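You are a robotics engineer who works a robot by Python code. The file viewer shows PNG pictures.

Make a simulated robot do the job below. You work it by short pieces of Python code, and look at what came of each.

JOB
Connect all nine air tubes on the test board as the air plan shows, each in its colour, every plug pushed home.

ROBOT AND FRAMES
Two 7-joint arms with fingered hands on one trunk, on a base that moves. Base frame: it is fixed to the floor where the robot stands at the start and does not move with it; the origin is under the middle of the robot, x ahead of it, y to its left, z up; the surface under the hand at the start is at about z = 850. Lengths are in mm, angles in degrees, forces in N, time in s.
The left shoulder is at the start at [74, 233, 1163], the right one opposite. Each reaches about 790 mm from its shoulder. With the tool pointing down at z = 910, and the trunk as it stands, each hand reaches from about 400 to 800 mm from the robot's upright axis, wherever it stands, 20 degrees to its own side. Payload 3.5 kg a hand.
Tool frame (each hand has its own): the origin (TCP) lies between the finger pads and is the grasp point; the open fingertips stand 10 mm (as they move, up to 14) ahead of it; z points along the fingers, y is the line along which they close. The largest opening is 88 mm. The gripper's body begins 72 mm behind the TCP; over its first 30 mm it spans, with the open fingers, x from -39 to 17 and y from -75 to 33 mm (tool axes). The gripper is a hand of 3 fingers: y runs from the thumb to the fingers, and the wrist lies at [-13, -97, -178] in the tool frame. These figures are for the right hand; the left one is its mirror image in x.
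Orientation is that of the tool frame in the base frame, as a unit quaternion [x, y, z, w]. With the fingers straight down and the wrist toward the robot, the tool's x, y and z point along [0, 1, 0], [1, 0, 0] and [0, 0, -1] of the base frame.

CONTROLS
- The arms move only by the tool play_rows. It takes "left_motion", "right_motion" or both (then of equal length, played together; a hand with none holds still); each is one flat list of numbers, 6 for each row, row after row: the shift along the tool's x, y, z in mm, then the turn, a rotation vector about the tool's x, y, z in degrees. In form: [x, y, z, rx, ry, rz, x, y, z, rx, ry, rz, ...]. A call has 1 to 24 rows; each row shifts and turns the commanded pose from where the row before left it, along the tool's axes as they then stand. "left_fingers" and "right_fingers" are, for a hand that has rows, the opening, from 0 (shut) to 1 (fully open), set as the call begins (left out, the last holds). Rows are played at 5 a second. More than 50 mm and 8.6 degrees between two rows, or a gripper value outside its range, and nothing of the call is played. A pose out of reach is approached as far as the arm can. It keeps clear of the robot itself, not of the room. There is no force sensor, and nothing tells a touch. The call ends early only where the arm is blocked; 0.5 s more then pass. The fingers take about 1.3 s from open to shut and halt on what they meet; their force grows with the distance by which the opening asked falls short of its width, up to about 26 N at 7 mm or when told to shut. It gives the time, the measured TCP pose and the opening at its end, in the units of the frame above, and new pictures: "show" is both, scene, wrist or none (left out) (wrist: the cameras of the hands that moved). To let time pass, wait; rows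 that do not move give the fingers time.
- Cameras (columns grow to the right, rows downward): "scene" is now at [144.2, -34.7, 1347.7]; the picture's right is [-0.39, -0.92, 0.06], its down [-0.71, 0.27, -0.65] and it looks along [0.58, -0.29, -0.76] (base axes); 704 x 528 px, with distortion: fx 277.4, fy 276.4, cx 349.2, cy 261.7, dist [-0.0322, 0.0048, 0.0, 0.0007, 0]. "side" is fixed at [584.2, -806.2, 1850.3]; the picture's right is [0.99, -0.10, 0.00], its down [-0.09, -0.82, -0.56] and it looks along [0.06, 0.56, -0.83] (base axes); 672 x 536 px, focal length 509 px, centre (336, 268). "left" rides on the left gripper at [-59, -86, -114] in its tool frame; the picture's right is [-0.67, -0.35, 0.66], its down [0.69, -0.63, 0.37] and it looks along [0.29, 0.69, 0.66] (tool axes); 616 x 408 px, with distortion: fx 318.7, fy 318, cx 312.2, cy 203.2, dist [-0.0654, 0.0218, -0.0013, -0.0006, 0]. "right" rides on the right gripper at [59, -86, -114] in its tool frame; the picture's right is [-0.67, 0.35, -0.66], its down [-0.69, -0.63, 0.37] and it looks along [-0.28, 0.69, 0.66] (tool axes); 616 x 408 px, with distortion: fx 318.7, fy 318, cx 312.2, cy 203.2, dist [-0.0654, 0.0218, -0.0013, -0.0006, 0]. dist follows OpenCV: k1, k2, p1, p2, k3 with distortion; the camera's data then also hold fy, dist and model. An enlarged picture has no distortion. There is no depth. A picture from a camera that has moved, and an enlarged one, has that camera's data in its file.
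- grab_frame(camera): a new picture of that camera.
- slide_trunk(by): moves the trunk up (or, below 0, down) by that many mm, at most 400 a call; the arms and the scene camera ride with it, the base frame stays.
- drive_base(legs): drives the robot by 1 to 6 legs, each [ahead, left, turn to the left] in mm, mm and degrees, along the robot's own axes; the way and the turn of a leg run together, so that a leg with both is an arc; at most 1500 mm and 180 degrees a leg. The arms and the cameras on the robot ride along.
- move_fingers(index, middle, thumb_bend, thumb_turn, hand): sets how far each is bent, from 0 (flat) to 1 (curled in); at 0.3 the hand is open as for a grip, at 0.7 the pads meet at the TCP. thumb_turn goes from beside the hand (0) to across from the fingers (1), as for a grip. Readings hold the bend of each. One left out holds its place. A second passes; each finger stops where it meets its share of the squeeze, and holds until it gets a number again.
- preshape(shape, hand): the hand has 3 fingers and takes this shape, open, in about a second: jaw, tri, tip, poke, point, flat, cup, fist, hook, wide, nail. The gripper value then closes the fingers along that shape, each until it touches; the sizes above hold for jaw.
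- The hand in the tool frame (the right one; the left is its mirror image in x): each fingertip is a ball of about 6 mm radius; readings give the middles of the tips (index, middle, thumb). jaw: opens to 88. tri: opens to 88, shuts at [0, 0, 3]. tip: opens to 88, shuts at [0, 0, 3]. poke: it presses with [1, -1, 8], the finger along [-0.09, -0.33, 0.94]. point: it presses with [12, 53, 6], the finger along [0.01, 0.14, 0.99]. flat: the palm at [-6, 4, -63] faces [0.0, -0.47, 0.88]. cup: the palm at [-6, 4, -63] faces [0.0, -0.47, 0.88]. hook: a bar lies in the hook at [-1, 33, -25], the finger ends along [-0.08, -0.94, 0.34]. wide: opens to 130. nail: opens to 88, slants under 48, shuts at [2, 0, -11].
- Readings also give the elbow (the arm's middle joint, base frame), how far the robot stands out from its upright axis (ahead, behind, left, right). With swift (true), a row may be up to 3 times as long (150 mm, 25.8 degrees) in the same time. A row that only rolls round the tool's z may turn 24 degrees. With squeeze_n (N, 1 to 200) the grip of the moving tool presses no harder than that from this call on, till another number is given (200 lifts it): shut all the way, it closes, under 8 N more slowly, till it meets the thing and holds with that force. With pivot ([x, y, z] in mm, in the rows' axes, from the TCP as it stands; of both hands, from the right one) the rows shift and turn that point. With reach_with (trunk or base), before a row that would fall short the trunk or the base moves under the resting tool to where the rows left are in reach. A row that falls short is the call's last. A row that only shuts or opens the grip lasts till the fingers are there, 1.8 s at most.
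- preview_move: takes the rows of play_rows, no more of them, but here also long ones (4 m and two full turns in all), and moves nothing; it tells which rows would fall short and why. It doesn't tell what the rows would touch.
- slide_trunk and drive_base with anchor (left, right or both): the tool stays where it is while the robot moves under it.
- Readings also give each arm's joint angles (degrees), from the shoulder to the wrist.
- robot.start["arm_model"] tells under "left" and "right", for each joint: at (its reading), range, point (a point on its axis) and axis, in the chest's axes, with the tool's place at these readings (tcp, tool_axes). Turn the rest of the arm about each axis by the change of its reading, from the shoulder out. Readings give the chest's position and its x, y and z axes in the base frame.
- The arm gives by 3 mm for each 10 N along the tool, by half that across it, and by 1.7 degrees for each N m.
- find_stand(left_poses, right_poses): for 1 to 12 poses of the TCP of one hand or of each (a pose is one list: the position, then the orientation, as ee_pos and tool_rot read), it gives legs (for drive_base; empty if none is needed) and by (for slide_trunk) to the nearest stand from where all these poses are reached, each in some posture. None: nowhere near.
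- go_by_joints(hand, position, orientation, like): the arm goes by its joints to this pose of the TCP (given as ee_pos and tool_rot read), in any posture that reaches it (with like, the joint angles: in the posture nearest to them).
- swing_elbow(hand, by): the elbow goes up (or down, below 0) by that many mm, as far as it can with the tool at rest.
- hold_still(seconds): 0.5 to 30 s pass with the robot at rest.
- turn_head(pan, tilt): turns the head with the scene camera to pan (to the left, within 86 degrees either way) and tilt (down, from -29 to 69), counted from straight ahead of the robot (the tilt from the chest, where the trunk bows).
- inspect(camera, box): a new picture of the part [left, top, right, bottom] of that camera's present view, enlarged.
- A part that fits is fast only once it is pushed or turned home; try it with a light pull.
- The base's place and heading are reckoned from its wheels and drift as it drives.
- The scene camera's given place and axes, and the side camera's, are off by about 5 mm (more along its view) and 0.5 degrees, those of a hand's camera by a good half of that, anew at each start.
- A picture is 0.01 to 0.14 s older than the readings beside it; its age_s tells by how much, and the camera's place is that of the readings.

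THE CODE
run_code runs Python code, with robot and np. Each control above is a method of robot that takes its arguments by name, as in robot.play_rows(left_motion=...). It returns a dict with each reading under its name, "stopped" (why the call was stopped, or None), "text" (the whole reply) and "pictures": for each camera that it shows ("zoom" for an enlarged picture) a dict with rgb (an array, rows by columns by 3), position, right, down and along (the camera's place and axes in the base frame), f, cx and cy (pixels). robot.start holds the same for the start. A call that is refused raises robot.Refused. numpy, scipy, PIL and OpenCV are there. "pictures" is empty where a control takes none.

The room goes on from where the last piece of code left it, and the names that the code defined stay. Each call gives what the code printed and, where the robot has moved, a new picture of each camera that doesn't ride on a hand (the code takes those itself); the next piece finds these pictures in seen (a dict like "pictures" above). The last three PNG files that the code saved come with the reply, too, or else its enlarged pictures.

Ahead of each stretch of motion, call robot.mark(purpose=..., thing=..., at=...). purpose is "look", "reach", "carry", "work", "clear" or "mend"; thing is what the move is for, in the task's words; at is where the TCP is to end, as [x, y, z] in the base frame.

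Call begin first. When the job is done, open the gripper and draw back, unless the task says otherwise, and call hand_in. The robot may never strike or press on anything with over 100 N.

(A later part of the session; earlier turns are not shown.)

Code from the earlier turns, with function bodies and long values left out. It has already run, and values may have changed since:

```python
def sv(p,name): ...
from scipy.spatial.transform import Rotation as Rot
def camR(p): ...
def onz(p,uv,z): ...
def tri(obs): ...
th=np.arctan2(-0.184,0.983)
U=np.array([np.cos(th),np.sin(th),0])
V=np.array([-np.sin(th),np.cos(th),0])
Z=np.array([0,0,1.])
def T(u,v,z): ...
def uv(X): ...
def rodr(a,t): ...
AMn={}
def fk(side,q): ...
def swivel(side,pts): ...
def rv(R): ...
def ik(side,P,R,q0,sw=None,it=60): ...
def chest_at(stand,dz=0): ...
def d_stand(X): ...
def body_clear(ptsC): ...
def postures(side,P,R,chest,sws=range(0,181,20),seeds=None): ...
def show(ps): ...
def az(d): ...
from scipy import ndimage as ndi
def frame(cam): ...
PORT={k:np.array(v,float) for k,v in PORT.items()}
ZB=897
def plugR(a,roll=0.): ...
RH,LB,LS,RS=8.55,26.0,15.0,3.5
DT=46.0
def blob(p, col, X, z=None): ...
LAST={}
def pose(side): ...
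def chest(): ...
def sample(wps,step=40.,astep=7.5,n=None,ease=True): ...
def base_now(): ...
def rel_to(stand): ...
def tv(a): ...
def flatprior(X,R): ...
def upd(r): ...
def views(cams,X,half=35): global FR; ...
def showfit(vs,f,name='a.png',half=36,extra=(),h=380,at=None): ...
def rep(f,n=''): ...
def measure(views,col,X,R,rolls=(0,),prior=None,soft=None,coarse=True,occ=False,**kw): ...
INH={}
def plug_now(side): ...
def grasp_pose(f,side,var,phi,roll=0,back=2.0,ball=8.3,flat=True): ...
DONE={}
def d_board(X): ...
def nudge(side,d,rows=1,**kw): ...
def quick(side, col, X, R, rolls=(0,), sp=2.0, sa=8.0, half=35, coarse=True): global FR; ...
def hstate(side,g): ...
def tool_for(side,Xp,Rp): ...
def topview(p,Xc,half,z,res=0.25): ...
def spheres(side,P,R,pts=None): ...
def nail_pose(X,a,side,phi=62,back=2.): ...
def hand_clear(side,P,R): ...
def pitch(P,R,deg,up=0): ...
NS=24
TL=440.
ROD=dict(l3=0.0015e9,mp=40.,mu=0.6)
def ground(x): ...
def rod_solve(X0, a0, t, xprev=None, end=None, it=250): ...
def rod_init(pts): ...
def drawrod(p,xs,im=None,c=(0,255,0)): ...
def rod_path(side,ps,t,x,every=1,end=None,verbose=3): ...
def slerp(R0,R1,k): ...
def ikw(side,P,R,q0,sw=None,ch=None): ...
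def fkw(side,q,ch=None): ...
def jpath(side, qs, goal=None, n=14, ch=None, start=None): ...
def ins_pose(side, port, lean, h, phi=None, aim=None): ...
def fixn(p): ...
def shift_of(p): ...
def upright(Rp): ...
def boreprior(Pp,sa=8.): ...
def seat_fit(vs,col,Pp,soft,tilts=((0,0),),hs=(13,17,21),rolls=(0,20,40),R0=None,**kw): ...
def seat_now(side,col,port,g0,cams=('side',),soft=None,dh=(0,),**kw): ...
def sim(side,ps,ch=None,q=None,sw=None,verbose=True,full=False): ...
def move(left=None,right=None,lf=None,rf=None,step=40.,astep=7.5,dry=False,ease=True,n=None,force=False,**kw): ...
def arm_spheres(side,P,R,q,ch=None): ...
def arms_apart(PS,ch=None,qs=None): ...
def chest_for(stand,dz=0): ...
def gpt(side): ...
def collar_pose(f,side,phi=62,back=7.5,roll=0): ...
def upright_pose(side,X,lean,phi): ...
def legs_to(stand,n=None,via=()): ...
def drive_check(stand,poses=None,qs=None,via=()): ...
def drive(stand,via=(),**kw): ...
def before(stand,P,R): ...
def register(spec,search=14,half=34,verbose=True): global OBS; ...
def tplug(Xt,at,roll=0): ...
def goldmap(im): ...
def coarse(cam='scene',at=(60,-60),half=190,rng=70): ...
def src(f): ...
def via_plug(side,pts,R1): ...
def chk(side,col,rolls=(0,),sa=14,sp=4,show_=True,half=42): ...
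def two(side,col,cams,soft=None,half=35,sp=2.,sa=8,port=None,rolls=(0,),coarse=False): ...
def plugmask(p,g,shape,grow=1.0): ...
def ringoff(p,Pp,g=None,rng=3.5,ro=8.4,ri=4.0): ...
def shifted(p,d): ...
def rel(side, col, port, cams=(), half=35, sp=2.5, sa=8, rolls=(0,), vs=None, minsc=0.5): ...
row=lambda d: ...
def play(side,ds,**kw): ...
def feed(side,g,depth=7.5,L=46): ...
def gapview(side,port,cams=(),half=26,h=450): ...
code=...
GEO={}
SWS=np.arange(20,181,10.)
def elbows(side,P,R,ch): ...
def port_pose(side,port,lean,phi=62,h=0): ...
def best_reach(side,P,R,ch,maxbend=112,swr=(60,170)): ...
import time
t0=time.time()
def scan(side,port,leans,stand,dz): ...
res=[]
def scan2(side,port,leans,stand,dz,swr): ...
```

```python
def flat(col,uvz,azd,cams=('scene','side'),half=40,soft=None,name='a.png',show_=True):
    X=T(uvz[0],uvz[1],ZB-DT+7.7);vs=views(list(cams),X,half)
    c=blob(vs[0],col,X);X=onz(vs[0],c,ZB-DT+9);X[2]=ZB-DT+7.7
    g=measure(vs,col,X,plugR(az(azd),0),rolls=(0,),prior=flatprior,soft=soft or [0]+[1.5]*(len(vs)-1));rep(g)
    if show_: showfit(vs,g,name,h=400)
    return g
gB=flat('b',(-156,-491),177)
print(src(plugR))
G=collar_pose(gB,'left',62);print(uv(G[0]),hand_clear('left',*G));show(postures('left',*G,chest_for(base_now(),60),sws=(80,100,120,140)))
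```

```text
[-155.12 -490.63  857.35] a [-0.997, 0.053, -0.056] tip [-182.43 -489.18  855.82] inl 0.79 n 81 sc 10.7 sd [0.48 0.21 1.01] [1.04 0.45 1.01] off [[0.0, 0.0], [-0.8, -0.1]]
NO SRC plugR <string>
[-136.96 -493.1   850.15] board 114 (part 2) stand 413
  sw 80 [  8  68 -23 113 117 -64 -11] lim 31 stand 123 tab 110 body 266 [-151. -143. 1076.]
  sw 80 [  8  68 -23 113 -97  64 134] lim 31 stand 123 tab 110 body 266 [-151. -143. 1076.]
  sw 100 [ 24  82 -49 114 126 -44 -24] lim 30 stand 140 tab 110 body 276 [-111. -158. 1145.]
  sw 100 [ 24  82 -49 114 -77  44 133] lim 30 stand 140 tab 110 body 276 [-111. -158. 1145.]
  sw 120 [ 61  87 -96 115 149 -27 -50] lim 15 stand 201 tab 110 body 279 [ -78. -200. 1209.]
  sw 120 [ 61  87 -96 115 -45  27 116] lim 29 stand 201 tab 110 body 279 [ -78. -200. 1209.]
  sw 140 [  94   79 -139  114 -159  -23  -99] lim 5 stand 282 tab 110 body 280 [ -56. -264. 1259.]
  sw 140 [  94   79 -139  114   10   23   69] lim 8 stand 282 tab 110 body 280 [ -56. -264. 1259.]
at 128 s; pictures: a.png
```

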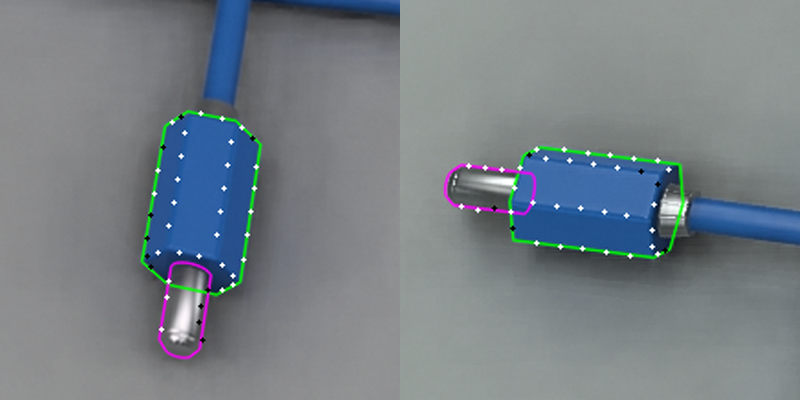

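```python
code='''
def Rae(side,al,e,phi=62):
    e=np.radians(e);p=np.radians(phi);a=np.cos(e)*az(al)+np.sin(e)*Z;up=-np.sin(e)*az(al)+np.cos(e)*Z
    z=np.cos(p)*a-np.sin(p)*up;x=(1 if side=='right' else -1)*(np.sin(p)*a+np.cos(p)*up);return np.array([x,np.cross(z,x),z]).T
def gp(side,X,al,e,phi=62):
    # tool pose with the pinch at table place X, the plug pointing at azimuth al, elevation e
    R=Rae(side,al,e,phi);return T(*X)-R@gpt(side),R
def nominal(side,phi=62):
    p=np.radians(phi);a=np.array([(1 if side=='right' else -1)*np.sin(p),0,np.cos(p)]);y=np.array([0,1.,0]);return gpt(side)+a*21,np.array([np.cross(y,a),y,a]).T
def trace(side,ps,q,ch=None,every=3):
    pc,Rc=ch or chest();q=np.array(q,float);lim=AMn[side]['lim'];Q=[]
    for i,(P,R) in enumerate(ps):
        q,e=ik(side,Rc.T@(P-pc),Rc.T@R,q,None,30);Q.append(q)
        if every and (i%every==0 or i==len(ps)-1):
            pts=fk(side,q)[2];S=spheres(side,P,R,pts@Rc.T+pc);print('  ',i,uv(P).round(),q.round().astype(int),'sw %.0f lim %.0f stand %.0f body %.0f e %.0f'%(swivel(side,pts),np.minimum(q-lim[:,0],lim[:,1]-q).min(),(d_stand(S[:,:3])-S[:,3]).min(),body_clear(pts),e))
    return Q
def rod2(PS,t,x,IN=None,every=2,verbose=True,first='left'):
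    # the tube between both hands
    IN=IN or INH;o='right' if first=='left' else 'left';out=[];N=len(PS[first])
    for i in range(N):
        (P,R),(P2,R2)=PS[first][i],PS[o][min(i,len(PS[o])-1)];X=P+R@IN[first][0];a=R@IN[first][1][:,2];X2=P2+R2@IN[o][0];a2=R2@IN[o][1][:,2]
        t,x=rod_solve(X,a,t,None,end=(X2,a2),it=400);out.append(x)
        if verbose and (i%every==0 or i==N-1):
            d=[(np.linalg.norm(x[4:-5,None]-S[None,:,:3],axis=2)-S[:,3]-3).min() for S in (spheres(first,P,R),spheres(o,P2,R2))]
            m=ROD['l3']*np.cross(-a,t[0])/(TL/NS/2)/1e3;m2=ROD['l3']*np.cross(t[-1],t[-2])/(TL/NS/2)/1e3;sg=1 if first=='right' else -1
            print('  ',i,'chord %.0f top %.0f hands %.0f %.0f'%(np.linalg.norm(X-X2),x[:,2].max(),*d),'torque %s phi %.0f all %.0f; other phi %.0f all %.0f'%(first,m@R[:,1]*sg,np.linalg.norm(m),m2@R2[:,1]*sg,np.linalg.norm(m2)),'miss %.1f'%np.linalg.norm(x[-3]+t[-1]*18-X2))
    return t,x,out
'''
open('lib_g3.py','w').write(code);exec(code)
ch60=chest_for(base_now(),70)
INH0=dict(INH);INH['left']=nominal('left');INH['right']=nominal('right')
G=collar_pose(gB,'left',62);qp=ikw('left',*G,[70,85,-110,115,-20,25,95],128,ch60);print(qp.round())
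W1=[G,gp('left',(-138,-492,900),178,3),gp('left',(-160,-510,1050),185,15),gp('left',(-200,-540,1200),195,30),gp('left',(-215,-560,1290),200,42)]
ps1=sample(W1,35,7);Q=trace('left',ps1,qp,ch60)
X0=gB['X'];t=rod_init([X0,T(80,-492,857),T(318,-499,857)]);t,x=rod_solve(X0,gB['a'],t,None,it=600)
t1,x1,o=rod_path('left',ps1,t,x,verbose=2)
```

```text
[  75.   84. -114.  113.  -24.   23.   99.]
   0 [-139. -493.  867.] [  77   86 -115  114  -25   27  100] sw 128 lim 30 stand 236 body 284 e 0
   3 [-152. -501.  970.] [  93   96 -119  122  -30   40  115] sw 121 lim 22 stand 231 body 277 e 0
   6 [-171. -517. 1071.] [ 106  106 -117  129  -34   49  135] sw 110 lim 15 stand 219 body 257 e 0
   9 [-200. -538. 1169.] [ 116  112 -110  135  -30   51  156] sw 100 lim 9 stand 208 body 234 e 0
   12 [-219. -560. 1269.] [ 121  113 -100  135  -19   48  172] sw 93 lim 0 stand 210 body 226 e 6
   13 [-222. -564. 1286.] [118 113 -95 135 -16  47 172] sw 93 lim 0 stand 212 body 226 e 14
0 [-157. -491.  876.] free [ 318. -516.  857.] az -3 tilt 3 top 876 hand 11 torque phi 8 all 8
2 [-164. -495.  947.] free [ 295. -515.  856.] az -3 tilt 3 top 947 hand 13 torque phi 13 all 13
4 [-174. -505. 1016.] free [ 257. -512.  856.] az -2 tilt 3 top 1016 hand 13 torque phi 17 all 17
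6 [-186. -517. 1085.] free [ 206. -511.  856.] az -1 tilt 0 top 1085 hand 14 torque phi 19 all 19
8 [-204. -531. 1151.] free [ 143. -511.  857.] az 1 tilt -8 top 1151 hand 14 torque phi 20 all 20
10 [-219. -546. 1219.] free [  71. -514.  863.] az 3 tilt -23 top 1219 hand 14 torque phi 19 all 19
12 [-228. -562. 1287.] free [ -15. -523.  872.] az 6 tilt -45 top 1287 hand 14 torque phi 18 all 18
13 [-230. -565. 1304.] free [ -43. -527.  875.] az 7 tilt -53 top 1304 hand 14 torque phi 18 all 18
at 128 s; pictures: none, as the robot has not moved
```

```python
lim=AMn['left']['lim']
for X in ((-150,-600,1330),(-50,-600,1330),(-100,-700,1330),(0,-500,1330)):
  for al in (170,200,230):
    for e in (15,35):
        P,R=gp('left',X,al,e);o=[]
        for sw in (70,90,110):
            pc,Rc=ch60;q,er=ik('left',Rc.T@(P-pc),Rc.T@R,[90,100,-90,120,-10,45,140],sw,60)
            o.append(str(q.round().astype(int).tolist())+('!' if er>1 else ''))
        print(X,al,e,*o)
```

```text
(-150, -600, 1330) 170 15 [88, 75, -39, 95, -66, 103, 160] [112, 84, -75, 96, -47, 94, 150] [145, 81, -119, 96, -30, 90, 135]
(-150, -600, 1330) 170 35 [80, 73, -37, 93, -53, 100, 166] [102, 82, -71, 94, -35, 95, 153] [133, 81, -114, 94, -20, 95, 137]
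(-150, -600, 1330) 200 15 [79, 86, -28, 111, -72, 81, 172]! [126, 97, -87, 113, -50, 66, 172]! [170, 88, -147, 112, -27, 58, 168]!
(-150, -600, 1330) 200 35 [63, 86, -19, 112, -55, 69, 172]! [104, 100, -73, 114, -30, 59, 172]! [170, 92, -147, 113, -6, 58, 158]!
(-150, -600, 1330) 230 15 [80, 90, -22, 122, -97, 82, 172]! [149, 101, -103, 124, -78, 59, 172]! [170, 92, -147, 127, -50, 34, 172]!
(-150, -600, 1330) 230 35 [52, 93, -2, 125, -83, 57, 172]! [87, 109, -48, 128, -62, 38, 172]! [170, 96, -147, 131, -13, 17, 172]!
(-50, -600, 1330) 170 15 [96, 70, -50, 68, -78, 124, 134] [112, 75, -81, 69, -58, 116, 128] [131, 74, -114, 69, -41, 112, 118]
(-50, -600, 1330) 170 35 [90, 67, -48, 64, -67, 127, 140] [104, 72, -77, 64, -50, 122, 132] [121, 72, -109, 64, -35, 122, 121]
(-50, -600, 1330) 200 15 [85, 84, -40, 90, -72, 91, 172]! [120, 91, -88, 91, -50, 79, 167] [155, 85, -137, 90, -29, 73, 152]
(-50, -600, 1330) 200 35 [73, 84, -34, 89, -55, 84, 172]! [104, 92, -79, 90, -34, 77, 166] [145, 88, -133, 90, -13, 76, 149]
(-50, -600, 1330) 230 15 [77, 91, -28, 107, -91, 79, 172]! [141, 100, -106, 109, -70, 59, 172]! [170, 89, -147, 109, -42, 43, 172]!
(-50, -600, 1330) 230 35 [54, 92, -12, 108, -73, 58, 172]! [132, 106, -105, 112, -46, 41, 172]! [170, 93, -147, 112, -8, 33, 172]!
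(-100, -700, 1330) 170 15 [99, 56, -48, 66, -79, 113, 147] [111, 61, -73, 67, -58, 103, 142] [125, 62, -100, 67, -38, 99, 133]
(-100, -700, 1330) 170 35 [94, 54, -48, 63, -65, 112, 153] [105, 59, -73, 63, -46, 106, 146] [118, 60, -99, 63, -28, 106, 135]
(-100, -700, 1330) 200 15 [92, 68, -41, 90, -84, 85, 172]! [110, 76, -71, 91, -61, 70, 172]! [136, 76, -109, 92, -36, 61, 172]!
(-100, -700, 1330) 200 35 [83, 69, -39, 91, -65, 72, 172]! [102, 78, -70, 92, -40, 61, 172]! [129, 78, -109, 93, -13, 58, 165]
(-100, -700, 1330) 230 15 [90, 70, -35, 105, -113, 86, 172]! [112, 80, -66, 105, -93, 66, 172]! [145, 81, -110, 106, -70, 46, 172]!
(-100, -700, 1330) 230 35 [79, 75, -31, 109, -98, 61, 172]! [103, 86, -66, 110, -77, 40, 172]! [146, 86, -121, 112, -42, 22, 172]!
(0, -500, 1330) 170 15 [96, 80, -55, 60, -89, 147, 107] [116, 83, -91, 61, -69, 138, 103] [136, 80, -127, 60, -53, 135, 94]
(0, -500, 1330) 170 35 [89, 76, -51, 54, -88, 159, 109] [104, 79, -83, 54, -69, 153, 104] [122, 78, -116, 54, -57, 154, 92]
(0, -500, 1330) 200 15 [79, 95, -40, 81, -68, 105, 154] [142, 99, -119, 82, -49, 96, 144] [170, 89, -147, 82, -30, 92, 132]!
(0, -500, 1330) 200 35 [64, 92, -29, 78, -55, 104, 159] [113, 100, -94, 79, -37, 99, 148] [157, 92, -147, 78, -21, 99, 133]!
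(0, -500, 1330) 230 15 [170, 115, -147, 100, -75, 77, 172]! [43, 118, -15, 99, -51, 68, 172]! [170, 92, -147, 101, -27, 57, 169]!
(0, -500, 1330) 230 35 [6, 98, 30, 98, -57, 68, 172]! [77, 118, -56, 103, -30, 59, 172]! [35, 129, -27, 101, -5, 58, 162]
at 128 s; pictures: none, as the robot has not moved
```

```python
def ae(side,R):
    a=R@nominal(side)[1][:,2];e=np.degrees(np.arcsin(a[2]));y=R[:,1];s=1 if side=='right' else -1
    return np.degrees(np.arctan2(y@V,y@U))+(90 if side=='right' else -90),e,np.degrees(np.arcsin(y[2]))
print(ae('left',Rae('left',170,20)),ae('right',Rae('right',200,-90)))
b=base_now();print(b)
W1=[G,gp('left',(-138,-492,900),177,3),gp('left',(-150,-520,1050),175,12),gp('left',(-150,-560,1220),172,25),gp('left',(-130,-590,1345),170,35)]
ps1=sample(W1,35,7);Q=trace('left',ps1,qp,ch60)
t1,x1,o=rod_path('left',ps1,t,x,verbose=2)
Lf=gp('left',(-40,-480,1200),110,-90);qf=ikw('left',*Lf,[83,65,-126,76,1,77,-55],135,ch60);print(qf.round())
for k in np.linspace(0,1,7):
    P,R=fkw('left',Q[-1]*(1-k)+qf*k,ch60);print(uv(P).round(),np.round(ae('left',R)))
X2=uv(x1[-3]+t1[-1]*18)
for lean in (180,200,220,240):
    print(lean);show(postures('right',*gp('right',(X2[0]-5,X2[1],897),lean,-90),ch60,sws=(70,100)))
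```

```text
(np.float64(-190.0), np.float64(19.999999999999993), np.float64(-1.5902773407317584e-15)) (np.float64(200.0), np.float64(-90.0), np.float64(0.0))
[-552.02 -477.72  -40.27]
   0 [-139. -493.  867.] [  77   86 -115  114  -25   27  100] sw 128 lim 30 stand 236 body 284 e 0
   3 [-149. -504.  966.] [  94   94 -120  119  -32   43  113] sw 122 lim 25 stand 242 body 279 e 0
   6 [-155. -526. 1064.] [ 107   97 -117  121  -36   58  124] sw 113 lim 23 stand 250 body 271 e 0
   9 [-157. -548. 1162.] [ 116   95 -111  115  -33   73  131] sw 108 lim 29 stand 271 body 278 e 0
   12 [-152. -571. 1259.] [ 123   90 -106  103  -29   88  136] sw 105 lim 36 stand 306 body 290 e 0
   15 [-137. -590. 1340.] [ 126   82 -103   89  -27  101  139] sw 103 lim 33 stand 341 body 291 e 0
0 [-157. -490.  875.] free [ 318. -516.  857.] az -3 tilt 3 top 875 hand 11 torque phi 8 all 8
2 [-163. -495.  943.] free [ 297. -515.  856.] az -3 tilt 3 top 943 hand 13 torque phi 14 all 14
4 [-168. -508. 1010.] free [ 265. -513.  856.] az -0 tilt 3 top 1010 hand 14 torque phi 18 all 18
6 [-171. -523. 1076.] free [ 227. -514.  856.] az 3 tilt 1 top 1076 hand 14 torque phi 20 all 20
8 [-172. -537. 1143.] free [ 182. -519.  857.] az 6 tilt -8 top 1143 hand 15 torque phi 21 all 21
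10 [-170. -553. 1209.] free [ 130. -529.  862.] az 10 tilt -22 top 1209 hand 15 torque phi 22 all 22
12 [-164. -568. 1275.] free [  65. -545.  872.] az 13 tilt -44 top 1275 hand 15 torque phi 22 all 22
14 [-151. -583. 1341.] free [ -44. -583.  889.] az 18 tilt -80 top 1341 hand 15 torque phi 24 all 24
15 [-147. -587. 1357.] free [ -76. -600.  901.] az -10 tilt -90 top 1357 hand 15 torque phi 24 all 24
ik miss 398.1
[ 170.   92. -147.  122.   -9.  103.  -62.]
[-137. -590. 1340.] [-190.   35.   -0.]
[-156. -575. 1329.] [-209.   13.   20.]
[-173. -567. 1320.] [-236.  -14.   32.]
[-191. -564. 1317.] [-268.  -41.   31.]
[-213. -564. 1323.] [ 67. -69.  18.]
[-239. -559. 1336.] [ 53. -77.  -2.]
[-267. -546. 1354.] [ 49. -48. -25.]
180
  sw 70 [ 61  12 -72  81  65 -19 -75] lim 35 stand 601 tab 93 body 160 [-460. -852. 1034.]
  sw 70 [  61   12  -72   81 -125   19   96] lim 35 stand 601 tab 93 body 160 [-460. -852. 1034.]
  sw 100 [ 79  14 -95  81 -27  -8  35] lim 37 stand 601 tab 93 body 182 [-417. -869. 1112.]
200
  sw 70 [  64   10  -68   67  129  -40 -134] lim 33 stand 607 tab 93 body 162 [-443. -845. 1047.]
  sw 70 [ 64  10 -68  67 -72  40  25] lim 33 stand 607 tab 93 body 162 [-443. -845. 1047.]
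  sw 100 [ 79  13 -92  67 -19  28   0] lim 36 stand 607 tab 93 body 182 [-411. -861. 1112.]
220
  sw 70 [  71    0  -65   40  152  -76 -147] lim 12 stand 618 tab 93 body 145 [-401. -801. 1073.]
  sw 70 [ 71   0 -65  40 -70  76  -9] lim 23 stand 618 tab 93 body 145 [-401. -801. 1073.]
  sw 100 [ 81   2 -90  40 -35  69 -17] lim 25 stand 618 tab 93 body 156 [-386. -809. 1109.]
240
at 128 s; pictures: none, as the robot has not moved
```

```python
qtop=Q[-1];Ptop=ps1[-1]
W2=[Ptop,gp('left',(-150,-560,1345),165,0),gp('left',(-130,-510,1290),150,-45),gp('left',(-40,-470,1200),120,-90)]
ps2=sample(W2,35,7);Q2=trace('left',ps2,qtop,ch60)
qr=ikw('right',*gp('right',(-60,-590,897),195,-90),[79,13,-92,67,-19,28,0],95,ch60)
WR=[gp('right',(-60,-590,897),195,-90),gp('right',(-30,-600,1000),195,-90),gp('right',(0,-610,1130),195,-90),gp('right',(0,-620,1200),192,-90)]
pr2=sample(WR,35,7,n=len(ps2));QR=trace('right',pr2,qr,ch60)
t2,x2,o=rod2({'left':ps2,'right':pr2},t1,x1)
print('apart',arms_apart({'left':ps2,'right':pr2},ch60,{'left':qtop,'right':qr}))
for st in ((-550,200,-35),(-550,240,-35)):
    chI=chest_for(st,70);Rw,tw=rel_to(st);print(st)
    for s_,ps,q,port,lean in (('left',ps2,Q2[-1],'STOPA',100),('right',pr2,QR[-1],'1A',190)):
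        A=(Rw@ps[-1][0]+tw,Rw@ps[-1][1]);print(s_,uv(A[0]));trace(s_,sample([A,port_pose(s_,port,lean,h=120),port_pose(s_,port,lean)],35,7),q,chI)
```

```text
0 [-140. -588. 1340.] [ 127   83 -103   89  -29  101  139] sw 103 lim 33 stand 340 body 291 e 0
   3 [-150. -571. 1338.] [ 135   87 -102   95  -42   98  138] sw 98 lim 34 stand 334 body 292 e 0
   6 [-153. -552. 1332.] [ 142   91 -100  103  -54   96  133] sw 92 lim 28 stand 320 body 277 e 0
   9 [-143. -530. 1309.] [145  99 -98 114 -64  91 127] sw 86 lim 25 stand 285 body 252 e 0
   12 [-124. -511. 1278.] [144 110 -98 126 -70  82 116] sw 79 lim 18 stand 230 body 237 e 0
   15 [ -94. -496. 1246.] [ 142  124 -103  132  -70   70   94] sw 73 lim 12 stand 172 body 250 e 0
   18 [ -57. -483. 1214.] [ 142  134 -116  129  -60   63   57] sw 72 lim 13 stand 139 body 275 e 0
   20 [ -37. -478. 1197.] [ 146  136 -126  123  -53   65   35] sw 73 lim 11 stand 130 body 294 e 0
   0 [ -50. -587.  902.] [ 79   9 -89  65 -26  23  10] sw 96 lim 32 stand 600 body 173 e 0
   3 [ -37. -592.  946.] [ 85  11 -89  67 -25  23  15] sw 100 lim 34 stand 602 body 179 e 0
   6 [ -24. -596.  991.] [ 91  13 -89  68 -23  24  19] sw 104 lim 36 stand 604 body 181 e 0
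   9 [ -11. -599. 1036.] [ 97  14 -89  66 -22  27  23] sw 107 lim 37 stand 605 body 178 e 0
   12 [   1. -602. 1082.] [102  14 -89  64 -22  31  25] sw 110 lim 37 stand 607 body 173 e 0
   15 [   8. -606. 1128.] [108  15 -88  62 -21  34  28] sw 113 lim 38 stand 612 body 172 e 0
   18 [   8. -613. 1174.] [113  18 -89  63 -20  35  32] sw 116 lim 41 stand 621 body 173 e 0
   20 [   8. -617. 1197.] [116  19 -89  64 -19  35  35] sw 118 lim 42 stand 627 body 174 e 0
   0 chord 482 top 1356 hands 36 34 torque left phi 46 all 46; other phi 6 all 7 miss 15.7
   2 chord 454 top 1353 hands 34 25 torque left phi 30 all 30; other phi 2 all 2 miss 0.3
   4 chord 426 top 1347 hands 32 23 torque left phi 21 all 21; other phi -2 all 3 miss 3.1
   6 chord 394 top 1341 hands 31 24 torque left phi 18 all 18; other phi -5 all 6 miss 3.8
   8 chord 354 top 1334 hands 31 25 torque left phi 15 all 15; other phi -8 all 10 miss 4.1
   10 chord 311 top 1329 hands 30 26 torque left phi 12 all 12; other phi -10 all 12 miss 4.3
   12 chord 267 top 1332 hands 29 27 torque left phi 9 all 9; other phi -10 all 14 miss 4.4
   14 chord 224 top 1341 hands 28 27 torque left phi 6 all 6; other phi -10 all 16 miss 4.3
   16 chord 187 top 1353 hands 27 27 torque left phi 2 all 3; other phi -7 all 15 miss 4.1
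   18 chord 162 top 1367 hands 26 25 torque left phi -2 all 3; other phi -4 all 11 miss 3.7
   20 chord 155 top 1372 hands 25 24 torque left phi -6 all 6; other phi -0 all 6 miss 3.3
apart 98.00495487553599
(-550, 200, -35)
left [ -37.34  247.16 1197.33]
   0 [ -32.  238. 1186.] [ 148  132 -132  120  -50   65   29] sw 77 lim 15 stand 81 body 299 e 0
   3 [  -7.  188. 1105.] [ 130   98 -147  103  -11   71  -25] sw 120 lim 0 stand 58 body 308 e 0
   6 [  -0.  176. 1008.] [ 108   83 -142   94    0   75  -48] sw 137 lim 5 stand 78 body 299 e 0
   9 [ -0. 176. 925.] [  92   74 -137   85    6   76  -59] sw 144 lim 10 stand 63 body 295 e 0
right [  20.15  112.91 1197.33]
   0 [  22.  106. 1184.] [114  19 -90  65 -19  33  35] sw 117 lim 42 stand 79 body 176 e 0
   3 [  32.   70. 1098.] [104  19 -91  65 -20  25  31] sw 112 lim 42 stand 49 body 183 e 0
   6 [  34.   63. 1005.] [ 92  14 -88  59 -23  25  22] sw 104 lim 37 stand 40 body 183 e 0
   9 [ 34.  63. 927.] [ 82   6 -85  46 -25  30  10] sw 96 lim 29 stand 60 body 167 e 0
(-550, 240, -35)
left [ -37.34  287.16 1197.33]
   0 [ -33.  275. 1188.] [ 148  132 -132  121  -50   64   31] sw 77 lim 15 stand 83 body 297 e 0
   3 [ -11.  207. 1125.] [ 135   98 -147  106   -9   64  -18] sw 117 lim 0 stand 57 body 304 e 0
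   6 [  -0.  176. 1037.] [ 112   80 -140   95    2   71  -41] sw 134 lim 7 stand 82 body 295 e 0
   9 [ -0. 176. 941.] [  95   72 -135   86    9   72  -54] sw 141 lim 12 stand 68 body 290 e 0
   10 [ -0. 176. 925.] [  92   70 -134   84    9   72  -55] sw 142 lim 13 stand 64 body 289 e 0
right [  20.15  152.91 1197.33]
   0 [  22.  141. 1186.] [114  20 -90  64 -20  34  35] sw 117 lim 43 stand 64 body 177 e 0
   3 [  31.   79. 1108.] [104  22 -90  65 -21  30  29] sw 111 lim 45 stand 51 body 190 e 0
   6 [  34.   63. 1011.] [ 91  18 -88  58 -23  30  18] sw 104 lim 41 stand 38 body 191 e 0
   9 [ 34.  63. 927.] [ 82   9 -85  44 -25  36   6] sw 96 lim 32 stand 57 body 174 e 0
at 128 s; pictures: none, as the robot has not moved
```

```python
P,R=pose('left');robot.mark(purpose='clear',thing='red plug in SUPPLY',at=[float(v) for v in P-R[:,2]*45+Z*70])
r=upd(robot.play_rows(left_motion=[0]*6+[0,0,-8,0,0,0]+[0,0,-17,0,0,0]+[0,0,-20,0,0,0],left_fingers=0.27));print(LAST['left_grip_width'],LAST['left_fingertips'])
c0=chest();r=upd(robot.slide_trunk(by=70));c1=chest();print(tv(c1[0]-c0[0]),np.degrees(rv(c1[1]@c0[1].T)),uv(pose('left')[0]),uv(pose('right')[0]),LAST['left_joint angles'],LAST['trunk travel left (down, up)'])
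def jsim(side,q1,n=16,q0=None,ch=None,every=4):
    q0=np.array(LAST[side+'_joint angles'] if q0 is None else q0,float);pc,Rc=ch or chest()
    for i,k in enumerate(np.linspace(0,1,n+1)):
        q=q0*(1-k)+np.array(q1)*k;P,R=fkw(side,q,(pc,Rc));pts=fk(side,q)[2];S=spheres(side,P,R,pts@Rc.T+pc)
        if i%every==0: print('  ',uv(P).round(),'stand %.0f board %.0f low %.0f body %.0f'%((d_stand(S[:,:3])-S[:,3]).min(),(d_board(S[:,:3])-S[:,3]).min(),(S[:,2]-S[:,3]).min(),body_clear(pts)))
H=(G[0]+Z*45,G[1]);qh=ikw('left',*H,[75,84,-114,113,-24,23,99],128);print(qh.round());jsim('left',qh,every=2)
```

```text
25.1 [[-2.0, 18.2, -9.8], [8.3, -3.0, -40.0], [-1.9, -19.1, -12.3]]
[-19.27  13.83  75.7 ] [-3.48 -2.67  0.  ] [ 150.99   29.08 1020.4 ] [ -414.63 -1156.01  1266.3 ] [23.0, 105.0, -67.1, 80.1, 51.0, -77.7, 86.5] [-294.0, 161.0]
[  79.   85. -117.  113.  -29.   28.  106.]
   [ 149.   30. 1023.] stand 138 board 89 low 987 body 329
   [177. -45. 972.] stand 145 board 52 low 963 body 329
   [ 188. -135.  930.] stand 155 board 31 low 923 body 328
   [ 176. -232.  899.] stand 164 board 0 low 893 body 327
   [ 141. -326.  879.] stand 172 board 17 low 875 body 325
   [  84. -407.  871.] stand 183 board 54 low 868 body 322
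   [  13. -464.  872.] stand 198 board 105 low 871 body 313
   [ -64. -493.  881.] stand 216 board 131 low 880 body 301
   [-137. -493.  895.] stand 235 board 146 low 896 body 285
at 132 s; pictures: scene, side
```

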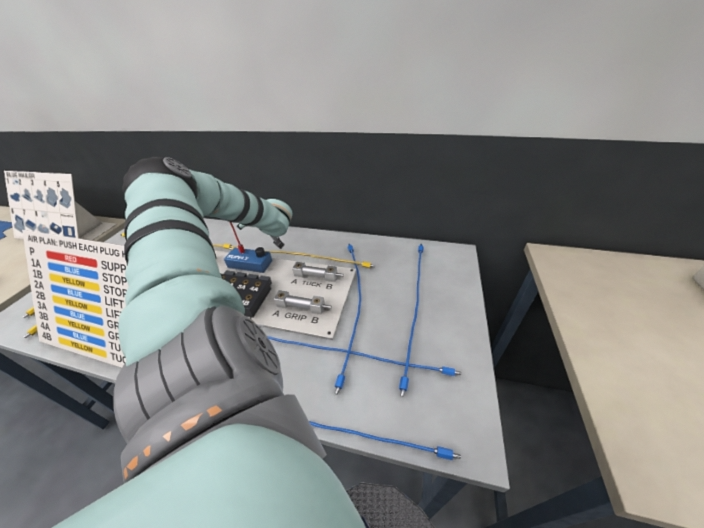

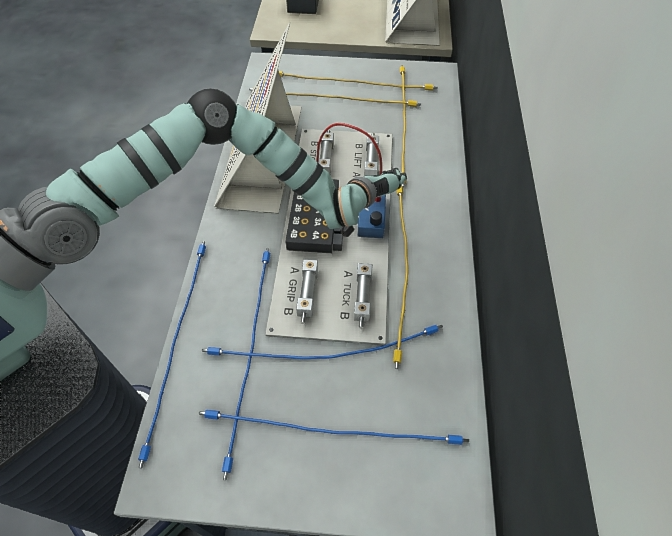

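```python
code='''
def chest_at(stand,dz=0):
    u,v,hd=stand;Rb=rodr(Z,th+np.radians(hd));b=np.radians(max(0,8.3-0.0627*dz));b0=np.radians(8.3)
    return T(u,v,0)+Rb@np.array([14.9+312*(np.sin(b)-np.sin(b0)),-1.1,1144.2+dz+(5.7*min(dz,130)/70 if dz>0 else 0.1*dz)]),Rb@rodr(np.array([0,1.,0]),b)
'''
open('lib_g3.py','a').write(code);exec(code)
a_=chest_at(base_now(),70);print(a_[0]-chest()[0],np.degrees(rv(a_[1]@chest()[1].T)))
for cyl,blk in (('STOPA','1A'),):
  for swm in (145,):
    out=[]
    for dz in (0,35,70,100):
      for hd in (-45,-40,-35,-30,-25,-20,-15):
        for v in range(100,420,30):
            st=(-550,v,hd);b=scan2('right',blk,(190,),st,dz,(80,120))
            if b[0]<30 or b[4]>570: continue
            a=scan2('left',cyl,range(80,151,10),st,dz,(60,swm));out.append((min(a[0],b[0]),dz,hd,v,a,b))
    for o in sorted(out)[::-1][:8]: print(o)
H=(G[0]+Z*170,G[1]);qh=ikw('left',*H,[75,84,-114,113,-24,23,99],118);print(qh.round());jsim('left',qh,every=2)
trace('left',sample([H,G]),qh);
```

```text
[-0.17  2.36 -0.6 ] [-0.05 -0.1  -0.25]
(53, 0, -30, 340, (54, 110, 70, 55, 460), (53, 190, 90, 44, 548))
(52, 0, -25, 370, (52, 110, 70, 55, 490), (53, 190, 90, 44, 537))
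(52, 0, -40, 220, (52, 100, 140, 68, 436), (57, 190, 90, 39, 568))
(51, 35, -35, 190, (51, 90, 140, 81, 495), (60, 190, 90, 34, 566))
(50, 35, -35, 220, (50, 90, 140, 79, 497), (57, 190, 90, 38, 568))
(49, 0, -40, 190, (49, 100, 140, 70, 436), (60, 190, 90, 36, 566))
(48, 0, -25, 340, (48, 110, 70, 56, 478), (57, 190, 90, 39, 527))
(48, 0, -30, 370, (60, 110, 70, 53, 471), (48, 190, 100, 48, 558))
[ 105.   98. -125.  123.  -45.   43.  124.]
   [ 149.   30. 1023.] stand 138 board 89 low 987 body 329
   [191. -60. 992.] stand 153 board 76 low 981 body 328
   [ 210. -167.  974.] stand 168 board 78 low 963 body 327
   [ 199. -277.  968.] stand 181 board 69 low 958 body 325
   [ 157. -377.  973.] stand 190 board 110 low 963 body 323
   [  91. -454.  983.] stand 200 board 155 low 974 body 317
   [  11. -499.  996.] stand 212 board 194 low 989 body 307
   [ -69. -511. 1009.] stand 225 board 212 low 1005 body 292
   [-137. -493. 1020.] stand 237 board 218 low 1021 body 273
   0 [-137. -493. 1003.] [ 102   97 -125  122  -43   40  122] sw 120 lim 22 stand 239 body 275 e 0
   3 [-137. -493.  901.] [  81   85 -119  114  -28   28  105] sw 129 lim 28 stand 240 body 284 e 0
   5 [-137. -493.  850.] [  71   79 -114  107  -23   26   97] sw 130 lim 33 stand 234 body 288 e 0
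at 132 s; pictures: none, as the robot has not moved
```

```python
def gbj(side,G,q):
    r=upd(robot.go_by_joints(hand=side,position=[float(v) for v in G[0]],orientation=[float(v) for v in Rot.from_matrix(G[1]).as_quat()],like=[float(v) for v in q]))
    print(side,'t',LAST['time_s'],'at',uv(pose(side)[0]),'q',np.round(LAST[side+'_joint angles']).astype(int),'elbow',uv(LAST[side+'_elbow']).round());return r
robot.mark(purpose='reach',thing='blue tube for 1A - STOP A, first plug',at=[float(v) for v in G[0]])
H=(G[0]+Z*140,G[1]);qh=ikw('left',*H,[75,84,-114,113,-24,23,99],118)
gbj('left',H,qh)
move(left=[(G[0]+Z*30,G[1])])
vs=views(['left','side'],gB['X'],35);gB2=measure(vs,'b',gB['X'],gB['R'],prior=flatprior,soft=[0,1.5],occ=True);rep(gB2);showfit(vs,gB2,h=400)
```

```text
left t 134.2 at [-137.65 -494.53  990.1 ] q [  91   98 -112  123  -47   40  125] elbow [-121. -166. 1306.]
left t 135.5 at [-137.77 -491.18  880.3 ] miss [-0.38  2.05  0.15] 0.41 deg grip 25.1 q [  71   86 -109  113  -35   29  109] elbow [ -88. -204. 1246.]
 [-155.88 -489.49  858.17] a [-0.997, 0.052, -0.054] tip [-183.21 -488.06  856.68] inl 0.81 n 59 sc 15.8 sd [0.18 0.34 0.62] [0.81 0.49 1.19] off [[0.0, 0.0], [-0.0, 1.3]]
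at 135 s; pictures: scene, side, a.png
```

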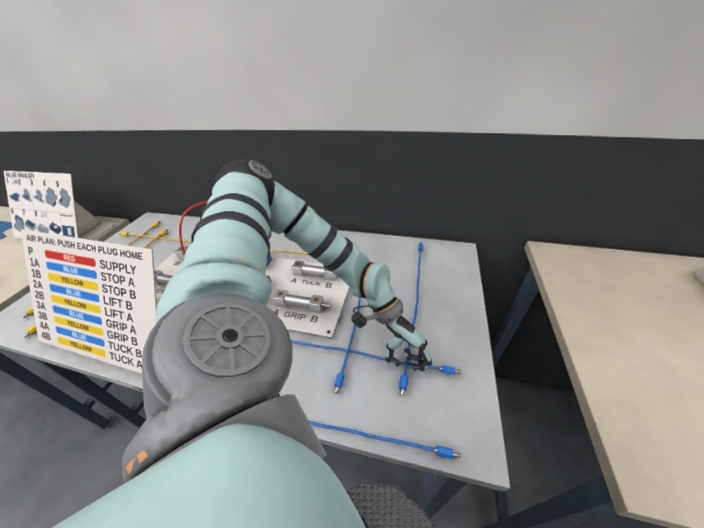

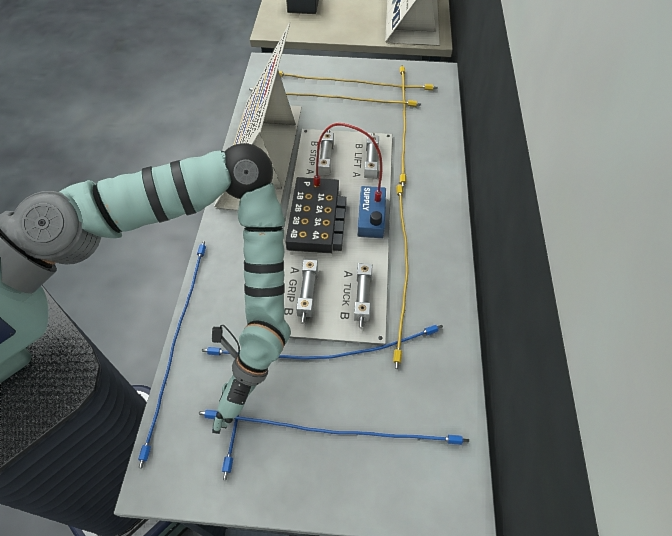

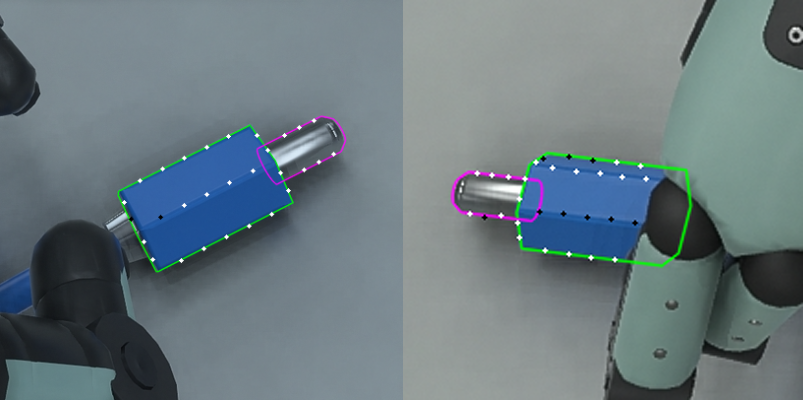

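```python
def pinch(side,col,g,back=7.5,phi=62,dz=0,sq=6,R=None):
    G=collar_pose(g,side,phi,back) if R is None else (g['X']-g['a']*(LB/2+back)-R@gpt(side),R)
    move(**{side:[(G[0]+Z*dz,G[1])]},step=11)
    upd(robot.play_rows(**{side+'_motion':[0]*6,side+'_fingers':0},squeeze_n=sq));print(LAST[side+'_fingertips'])
    p,g2=quick(side,col,g['X'],g['R'],rolls=(0,20,40),sp=3,sa=10);rep(g2);hstate(side,g2);showfit([p],g2,h=450,half=40);return g2
g2=pinch('left','b',gB2)
```

```text
left t 136.6 at [-136.73 -491.26  850.3 ] miss [ 1.13  0.45 -0.64] 0.30 deg grip 25.1 q [  66   82 -107  109  -33   27  106] elbow [ -84. -215. 1225.]
[[-3.0, 4.6, -10.4], [7.2, -3.8, -44.3], [-2.0, -10.7, -9.9]]
 [-155.   -485.29  858.64] a [-0.995, 0.089, -0.054] tip [-182.25 -482.84  857.18] inl 1.00 n 28 sc 14.1 sd [0.25 0.59 0.78] [2.21 1.56 1.22] off [[0.0, 0.0]]
  centre [-20.4   -4.95   0.57] phi 62.2 yaw -2.0 off-flat -26 tips in plug [[8.8, 1.7, -20.8], [-6.5, 0.6, -21.0]] inl 1.00 n 28
at 138 s; pictures: scene, side, a.png
```

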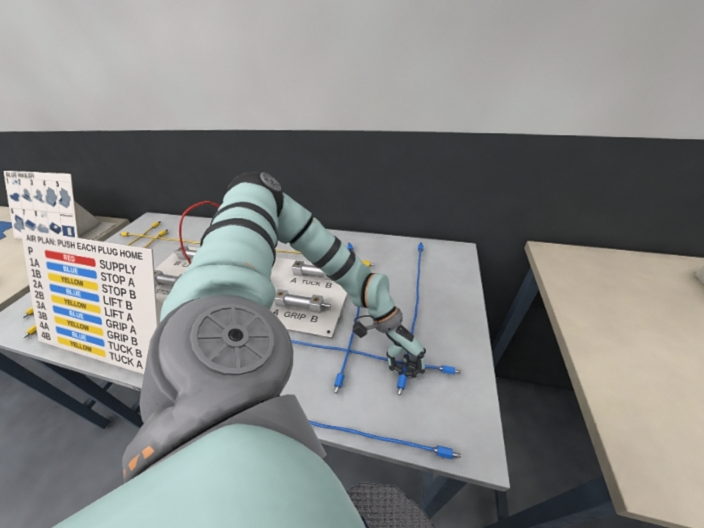

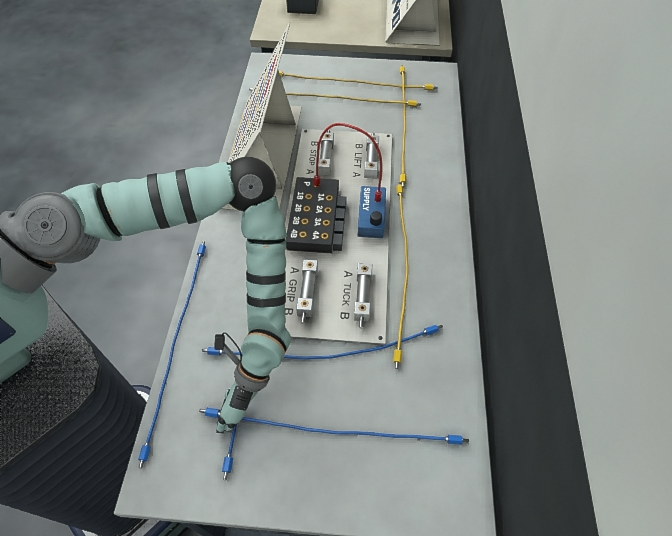

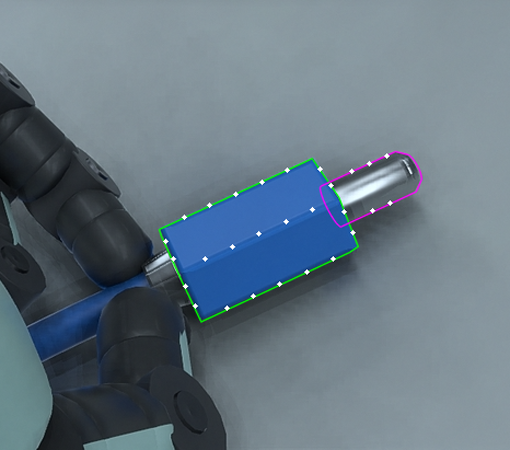

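```python
NAILG=np.array([2.,-3.,-9.])
robot.mark(purpose='carry',thing='blue tube for 1A - STOP A, lifted by one end',at=[float(v) for v in gp('left',(-130,-590,1335),170,35)[0]])
move(left=[gp('left',(-137,-490,880),176,0),gp('left',(-142,-500,950),176,6),gp('left',(-150,-520,1050),175,14)],step=22,squeeze_n=12)
g2=chk('left','b',(0,20,40));print(LAST['left_fingertips'])
```

```text
left t 141.0 at [-154.17 -521.24 1043.2 ] miss [0.88 1.19 1.23] 0.21 deg grip 0.0 q [  88   92 -105  115  -36   58  122] elbow [-100. -195. 1303.]
 [-167.43 -512.74 1060.74] a [-0.902, 0.167, 0.398] tip [-192.15 -508.17 1071.64] inl 0.90 n 31 sc 11.7 sd [0.96 1.14 1.93] [3.63 1.81 1.43] off [[0.0, 0.0]]
  centre [-22.09  -7.31  -3.73] phi 71.6 yaw -5.1 off-flat 29 tips in plug [[4.9, -7.7, -20.2], [-1.4, 3.9, -21.8]] inl 0.90 n 31
[[-3.9, 3.6, -10.2], [7.5, -0.9, -48.8], [-1.4, -9.4, -11.4]]
at 141 s; pictures: scene, side, a.png
```

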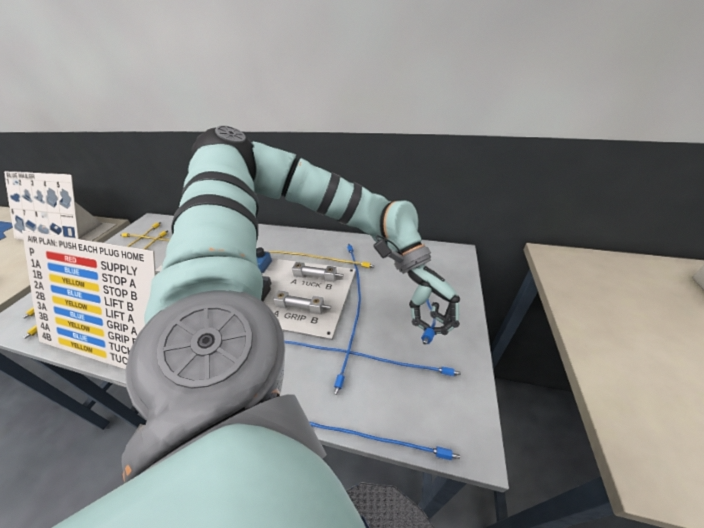

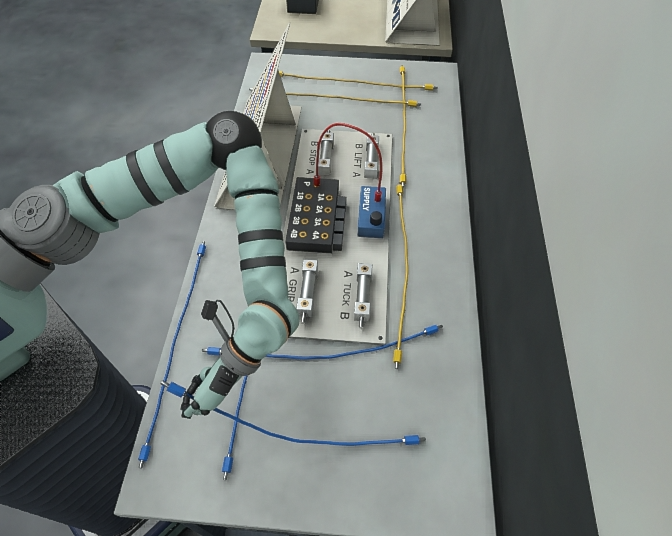

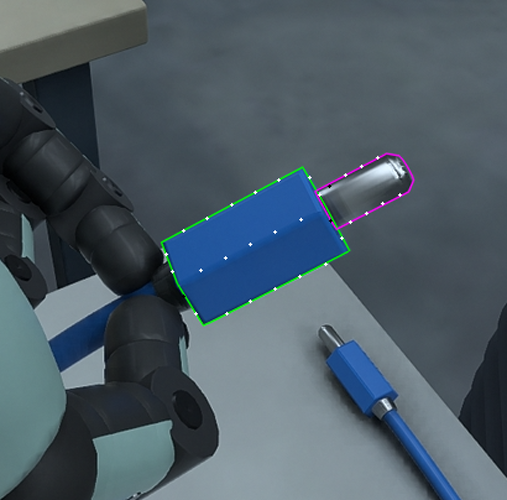

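```python
W=[gp('left',(-152,-560,1200),173,25),gp('left',(-150,-590,1310),171,33),gp('left',(-145,-600,1370),170,35)]
PS=move(left=W,step=24,dry=True);X,Rp=plug_now('left');t=rod_init([X,T(-60,-515,930),T(60,-513,858),T(230,-514,857)]);t,x=rod_solve(X,Rp[:,2],t,None,it=600)
t1,x1,o=rod_path('left',PS['left'],t,x,verbose=4);print(uv(x1[-3]+t1[-1]*18))
move(left=W,step=24)
g2=chk('left','b',(0,20,40))
```

```text
sim left rows 15 stand 244 table 203 board 265 lim 29 body 284 err 0.2 dq 4 (part 14) q [114.  77. -91.  83. -30. 102. 143.] sw 101
0 [-168. -516. 1072.] free [ 221. -585.  856.] az -10 tilt 4 top 1072 hand 15 torque phi 16 all 16
4 [-168. -541. 1165.] free [ 166. -579.  858.] az -5 tilt -10 top 1165 hand 16 torque phi 17 all 17
8 [-166. -566. 1258.] free [  85. -580.  867.] az 1 tilt -33 top 1258 hand 16 torque phi 17 all 18
12 [-162. -588. 1350.] free [ -66. -600.  892.] az 8 tilt -80 top 1350 hand 16 torque phi 20 all 20
14 [-158. -593. 1386.] free [-100. -611.  923.] az -17 tilt -90 top 1386 hand 16 torque phi 20 all 20
[ -99.54 -611.39  923.06]
left t 144.6 at [-152.56 -605.61 1363.7 ] miss [-0.86 -3.8  -0.43] 0.39 deg grip 0.0 q [114  77 -90  83 -30 102 144] elbow [ -97. -282. 1374.]
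 [-157.85 -597.13 1385.18] a [-0.631, 0.23, 0.74] tip [-175.15 -590.82 1405.46] inl 0.71 n 31 sc 9.9 sd [1.66 0.73 1.47] [0.48 3.05 1.5 ] off [[0.0, 0.0]]
  centre [-22.15  -7.54  -3.71] phi 75.1 yaw -6.8 off-flat 23 tips in plug [[-4.5, -7.8, -21.9], [4.1, 3.8, -22.9]] inl 0.71 n 31
at 145 s; pictures: scene, side, a.png
```

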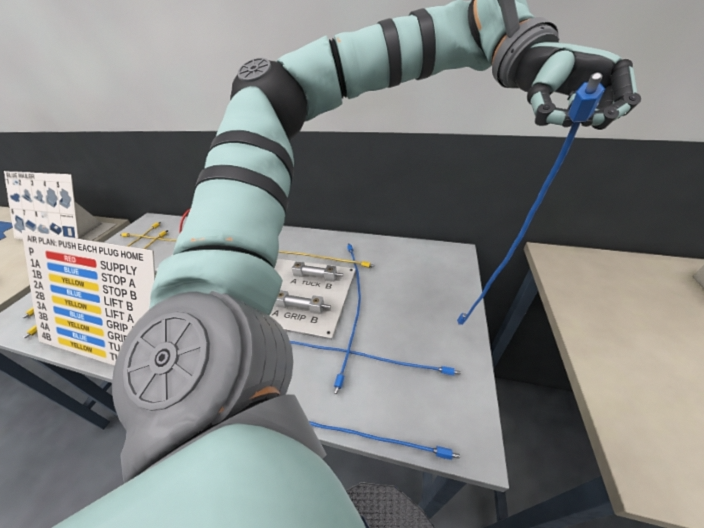

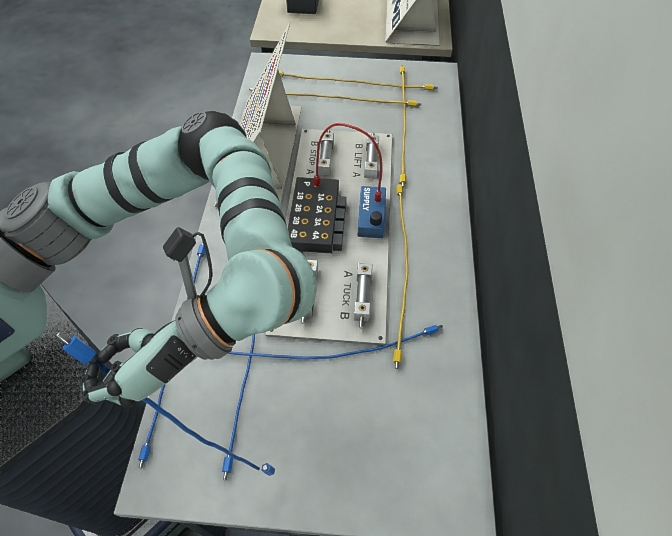

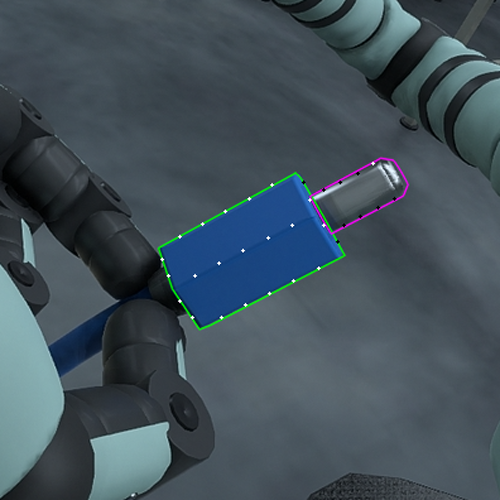

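```python
Xh=x1[-3]+t1[-1]*18
def hang(col,X,cams=('scene','side'),half=70,verbose=True):
    vs=views(list(cams),X,half);cs=[blob(p,col,X) for p in vs]
    A=np.zeros((3,3));b=np.zeros(3)
    for p,c in zip(vs,cs):
        d=camR(p)@np.r_[(c-[p['cx'],p['cy']])/p['f'],1];d/=np.linalg.norm(d);M=np.eye(3)-np.outer(d,d);A+=M;b+=M@p['position']
    return np.linalg.solve(A,b),vs
Xh=tri([(frame('scene'),(462,319)),(frame('side'),(268,469))]) if False else Xh
for i in range(4):
    r=robot.grab_frame(camera='side');im=np.asarray(r['pictures']['side']['rgb']).astype(int)[440:500,240:300];m=(im[...,2]-im[...,0]>60)
    m=ndi.binary_erosion(m,iterations=2);print(r.get('time_s'),np.array(ndi.center_of_mass(m))[::-1]+[240,440])
```

```text
None [265. 475.]
scipy/ndimage/_measurements.py:1550: RuntimeWarning: invalid value encountered in scalar divide
  results = [sum_labels(input * grids[dir].astype(float), labels, index) / normalizer
None [nan nan]
None [nan nan]
None [248. 485.]
at 149 s; pictures: none, as the robot has not moved
```

```python
def track(n=10):
    for i in range(n):
        r=robot.grab_frame(camera='side');im=np.asarray(r['pictures']['side']['rgb']).astype(int)[420:530,170:310];m=(im[...,2]-im[...,0]>45);m=ndi.binary_erosion(m,iterations=2);lab,k=ndi.label(m)
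        print(np.round(np.array(ndi.center_of_mass(m,lab,range(1,k+1)))[:,::-1]+[170,420]).tolist() if k else None,end=' | ')
track(12);print([k for k in r]);sv(r['pictures']['side'],'a.png')
```

```text
[[172.0, 440.0], [173.0, 441.0], [176.0, 445.0], [177.0, 447.0], [178.0, 448.0], [179.0, 449.0], [227.0, 464.0], [204.0, 489.0]] | [[178.0, 426.0], [185.0, 432.0], [187.0, 434.0], [190.0, 436.0], [192.0, 437.0], [193.0, 438.0], [194.0, 439.0], [196.0, 440.0], [197.0, 441.0], [198.0, 442.0], [200.0, 443.0], [201.0, 444.0], [202.0, 445.0], [208.0, 448.0], [224.0, 457.0], [225.0, 458.0], [227.0, 464.0], [259.0, 483.0]] | [[176.0, 428.0], [182.0, 433.0], [184.0, 434.0], [185.0, 435.0], [188.0, 437.0], [189.0, 438.0], [190.0, 439.0], [191.0, 440.0], [193.0, 442.0], [195.0, 443.0], [227.0, 464.0], [252.0, 478.0]] | [[227.0, 464.0], [196.0, 482.0]] | [[227.0, 464.0], [181.0, 486.0], [183.0, 487.0]] | [[172.0, 428.0], [176.0, 432.0], [180.0, 436.0], [181.0, 437.0], [182.0, 438.0], [183.0, 439.0], [188.0, 443.0], [192.0, 447.0], [193.0, 448.0], [194.0, 449.0], [226.0, 465.0], [212.0, 463.0], [235.0, 488.0]] | [[174.0, 424.0], [178.0, 427.0], [181.0, 430.0], [184.0, 432.0], [185.0, 433.0], [188.0, 435.0], [190.0, 436.0], [191.0, 437.0], [193.0, 438.0], [194.0, 439.0], [195.0, 440.0], [196.0, 441.0], [200.0, 444.0], [227.0, 464.0], [259.0, 481.0]] | [[172.0, 432.0], [174.0, 433.0], [175.0, 434.0], [176.0, 435.0], [177.0, 436.0], [178.0, 437.0], [179.0, 438.0], [180.0, 439.0], [181.0, 440.0], [227.0, 464.0], [229.0, 480.0]] | [[227.0, 464.0], [184.0, 477.0], [183.0, 478.0], [184.0, 482.0], [187.0, 483.0]] | [[172.0, 439.0], [173.0, 440.0], [174.0, 441.0], [176.0, 444.0], [177.0, 445.0], [178.0, 447.0], [179.0, 448.0], [227.0, 464.0], [204.0, 488.0], [206.0, 489.0]] | [[172.0, 425.0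], [173.0, 426.0], [174.0, 427.0], [175.0, 428.0], [176.0, 429.0], [177.0, 430.0], [178.0, 432.0], [180.0, 433.0], [181.0, 434.0], [182.0, 435.0], [184.0, 436.0], [185.0, 437.0], [186.0, 438.0], [188.0, 439.0], [189.0, 440.0], [190.0, 441.0], [191.0, 442.0], [192.0, 443.0], [193.0, 444.0], [194.0, 445.0], [196.0, 446.0], [197.0, 447.0], [209.0, 454.0], [212.0, 456.0], [227.0, 464.0], [245.0, 479.0], [246.0, 481.0], [246.0, 485.0]] | [[175.0, 428.0], [180.0, 432.0], [181.0, 433.0], [183.0, 434.0], [184.0, 435.0], [188.0, 438.0], [189.0, 439.0], [190.0, 440.0], [191.0, 441.0], [192.0, 442.0], [196.0, 445.0], [227.0, 464.0], [247.0, 480.0]] | ['stopped', 'text', 'taken', 'pictures']
at 155 s; pictures: a.png
```

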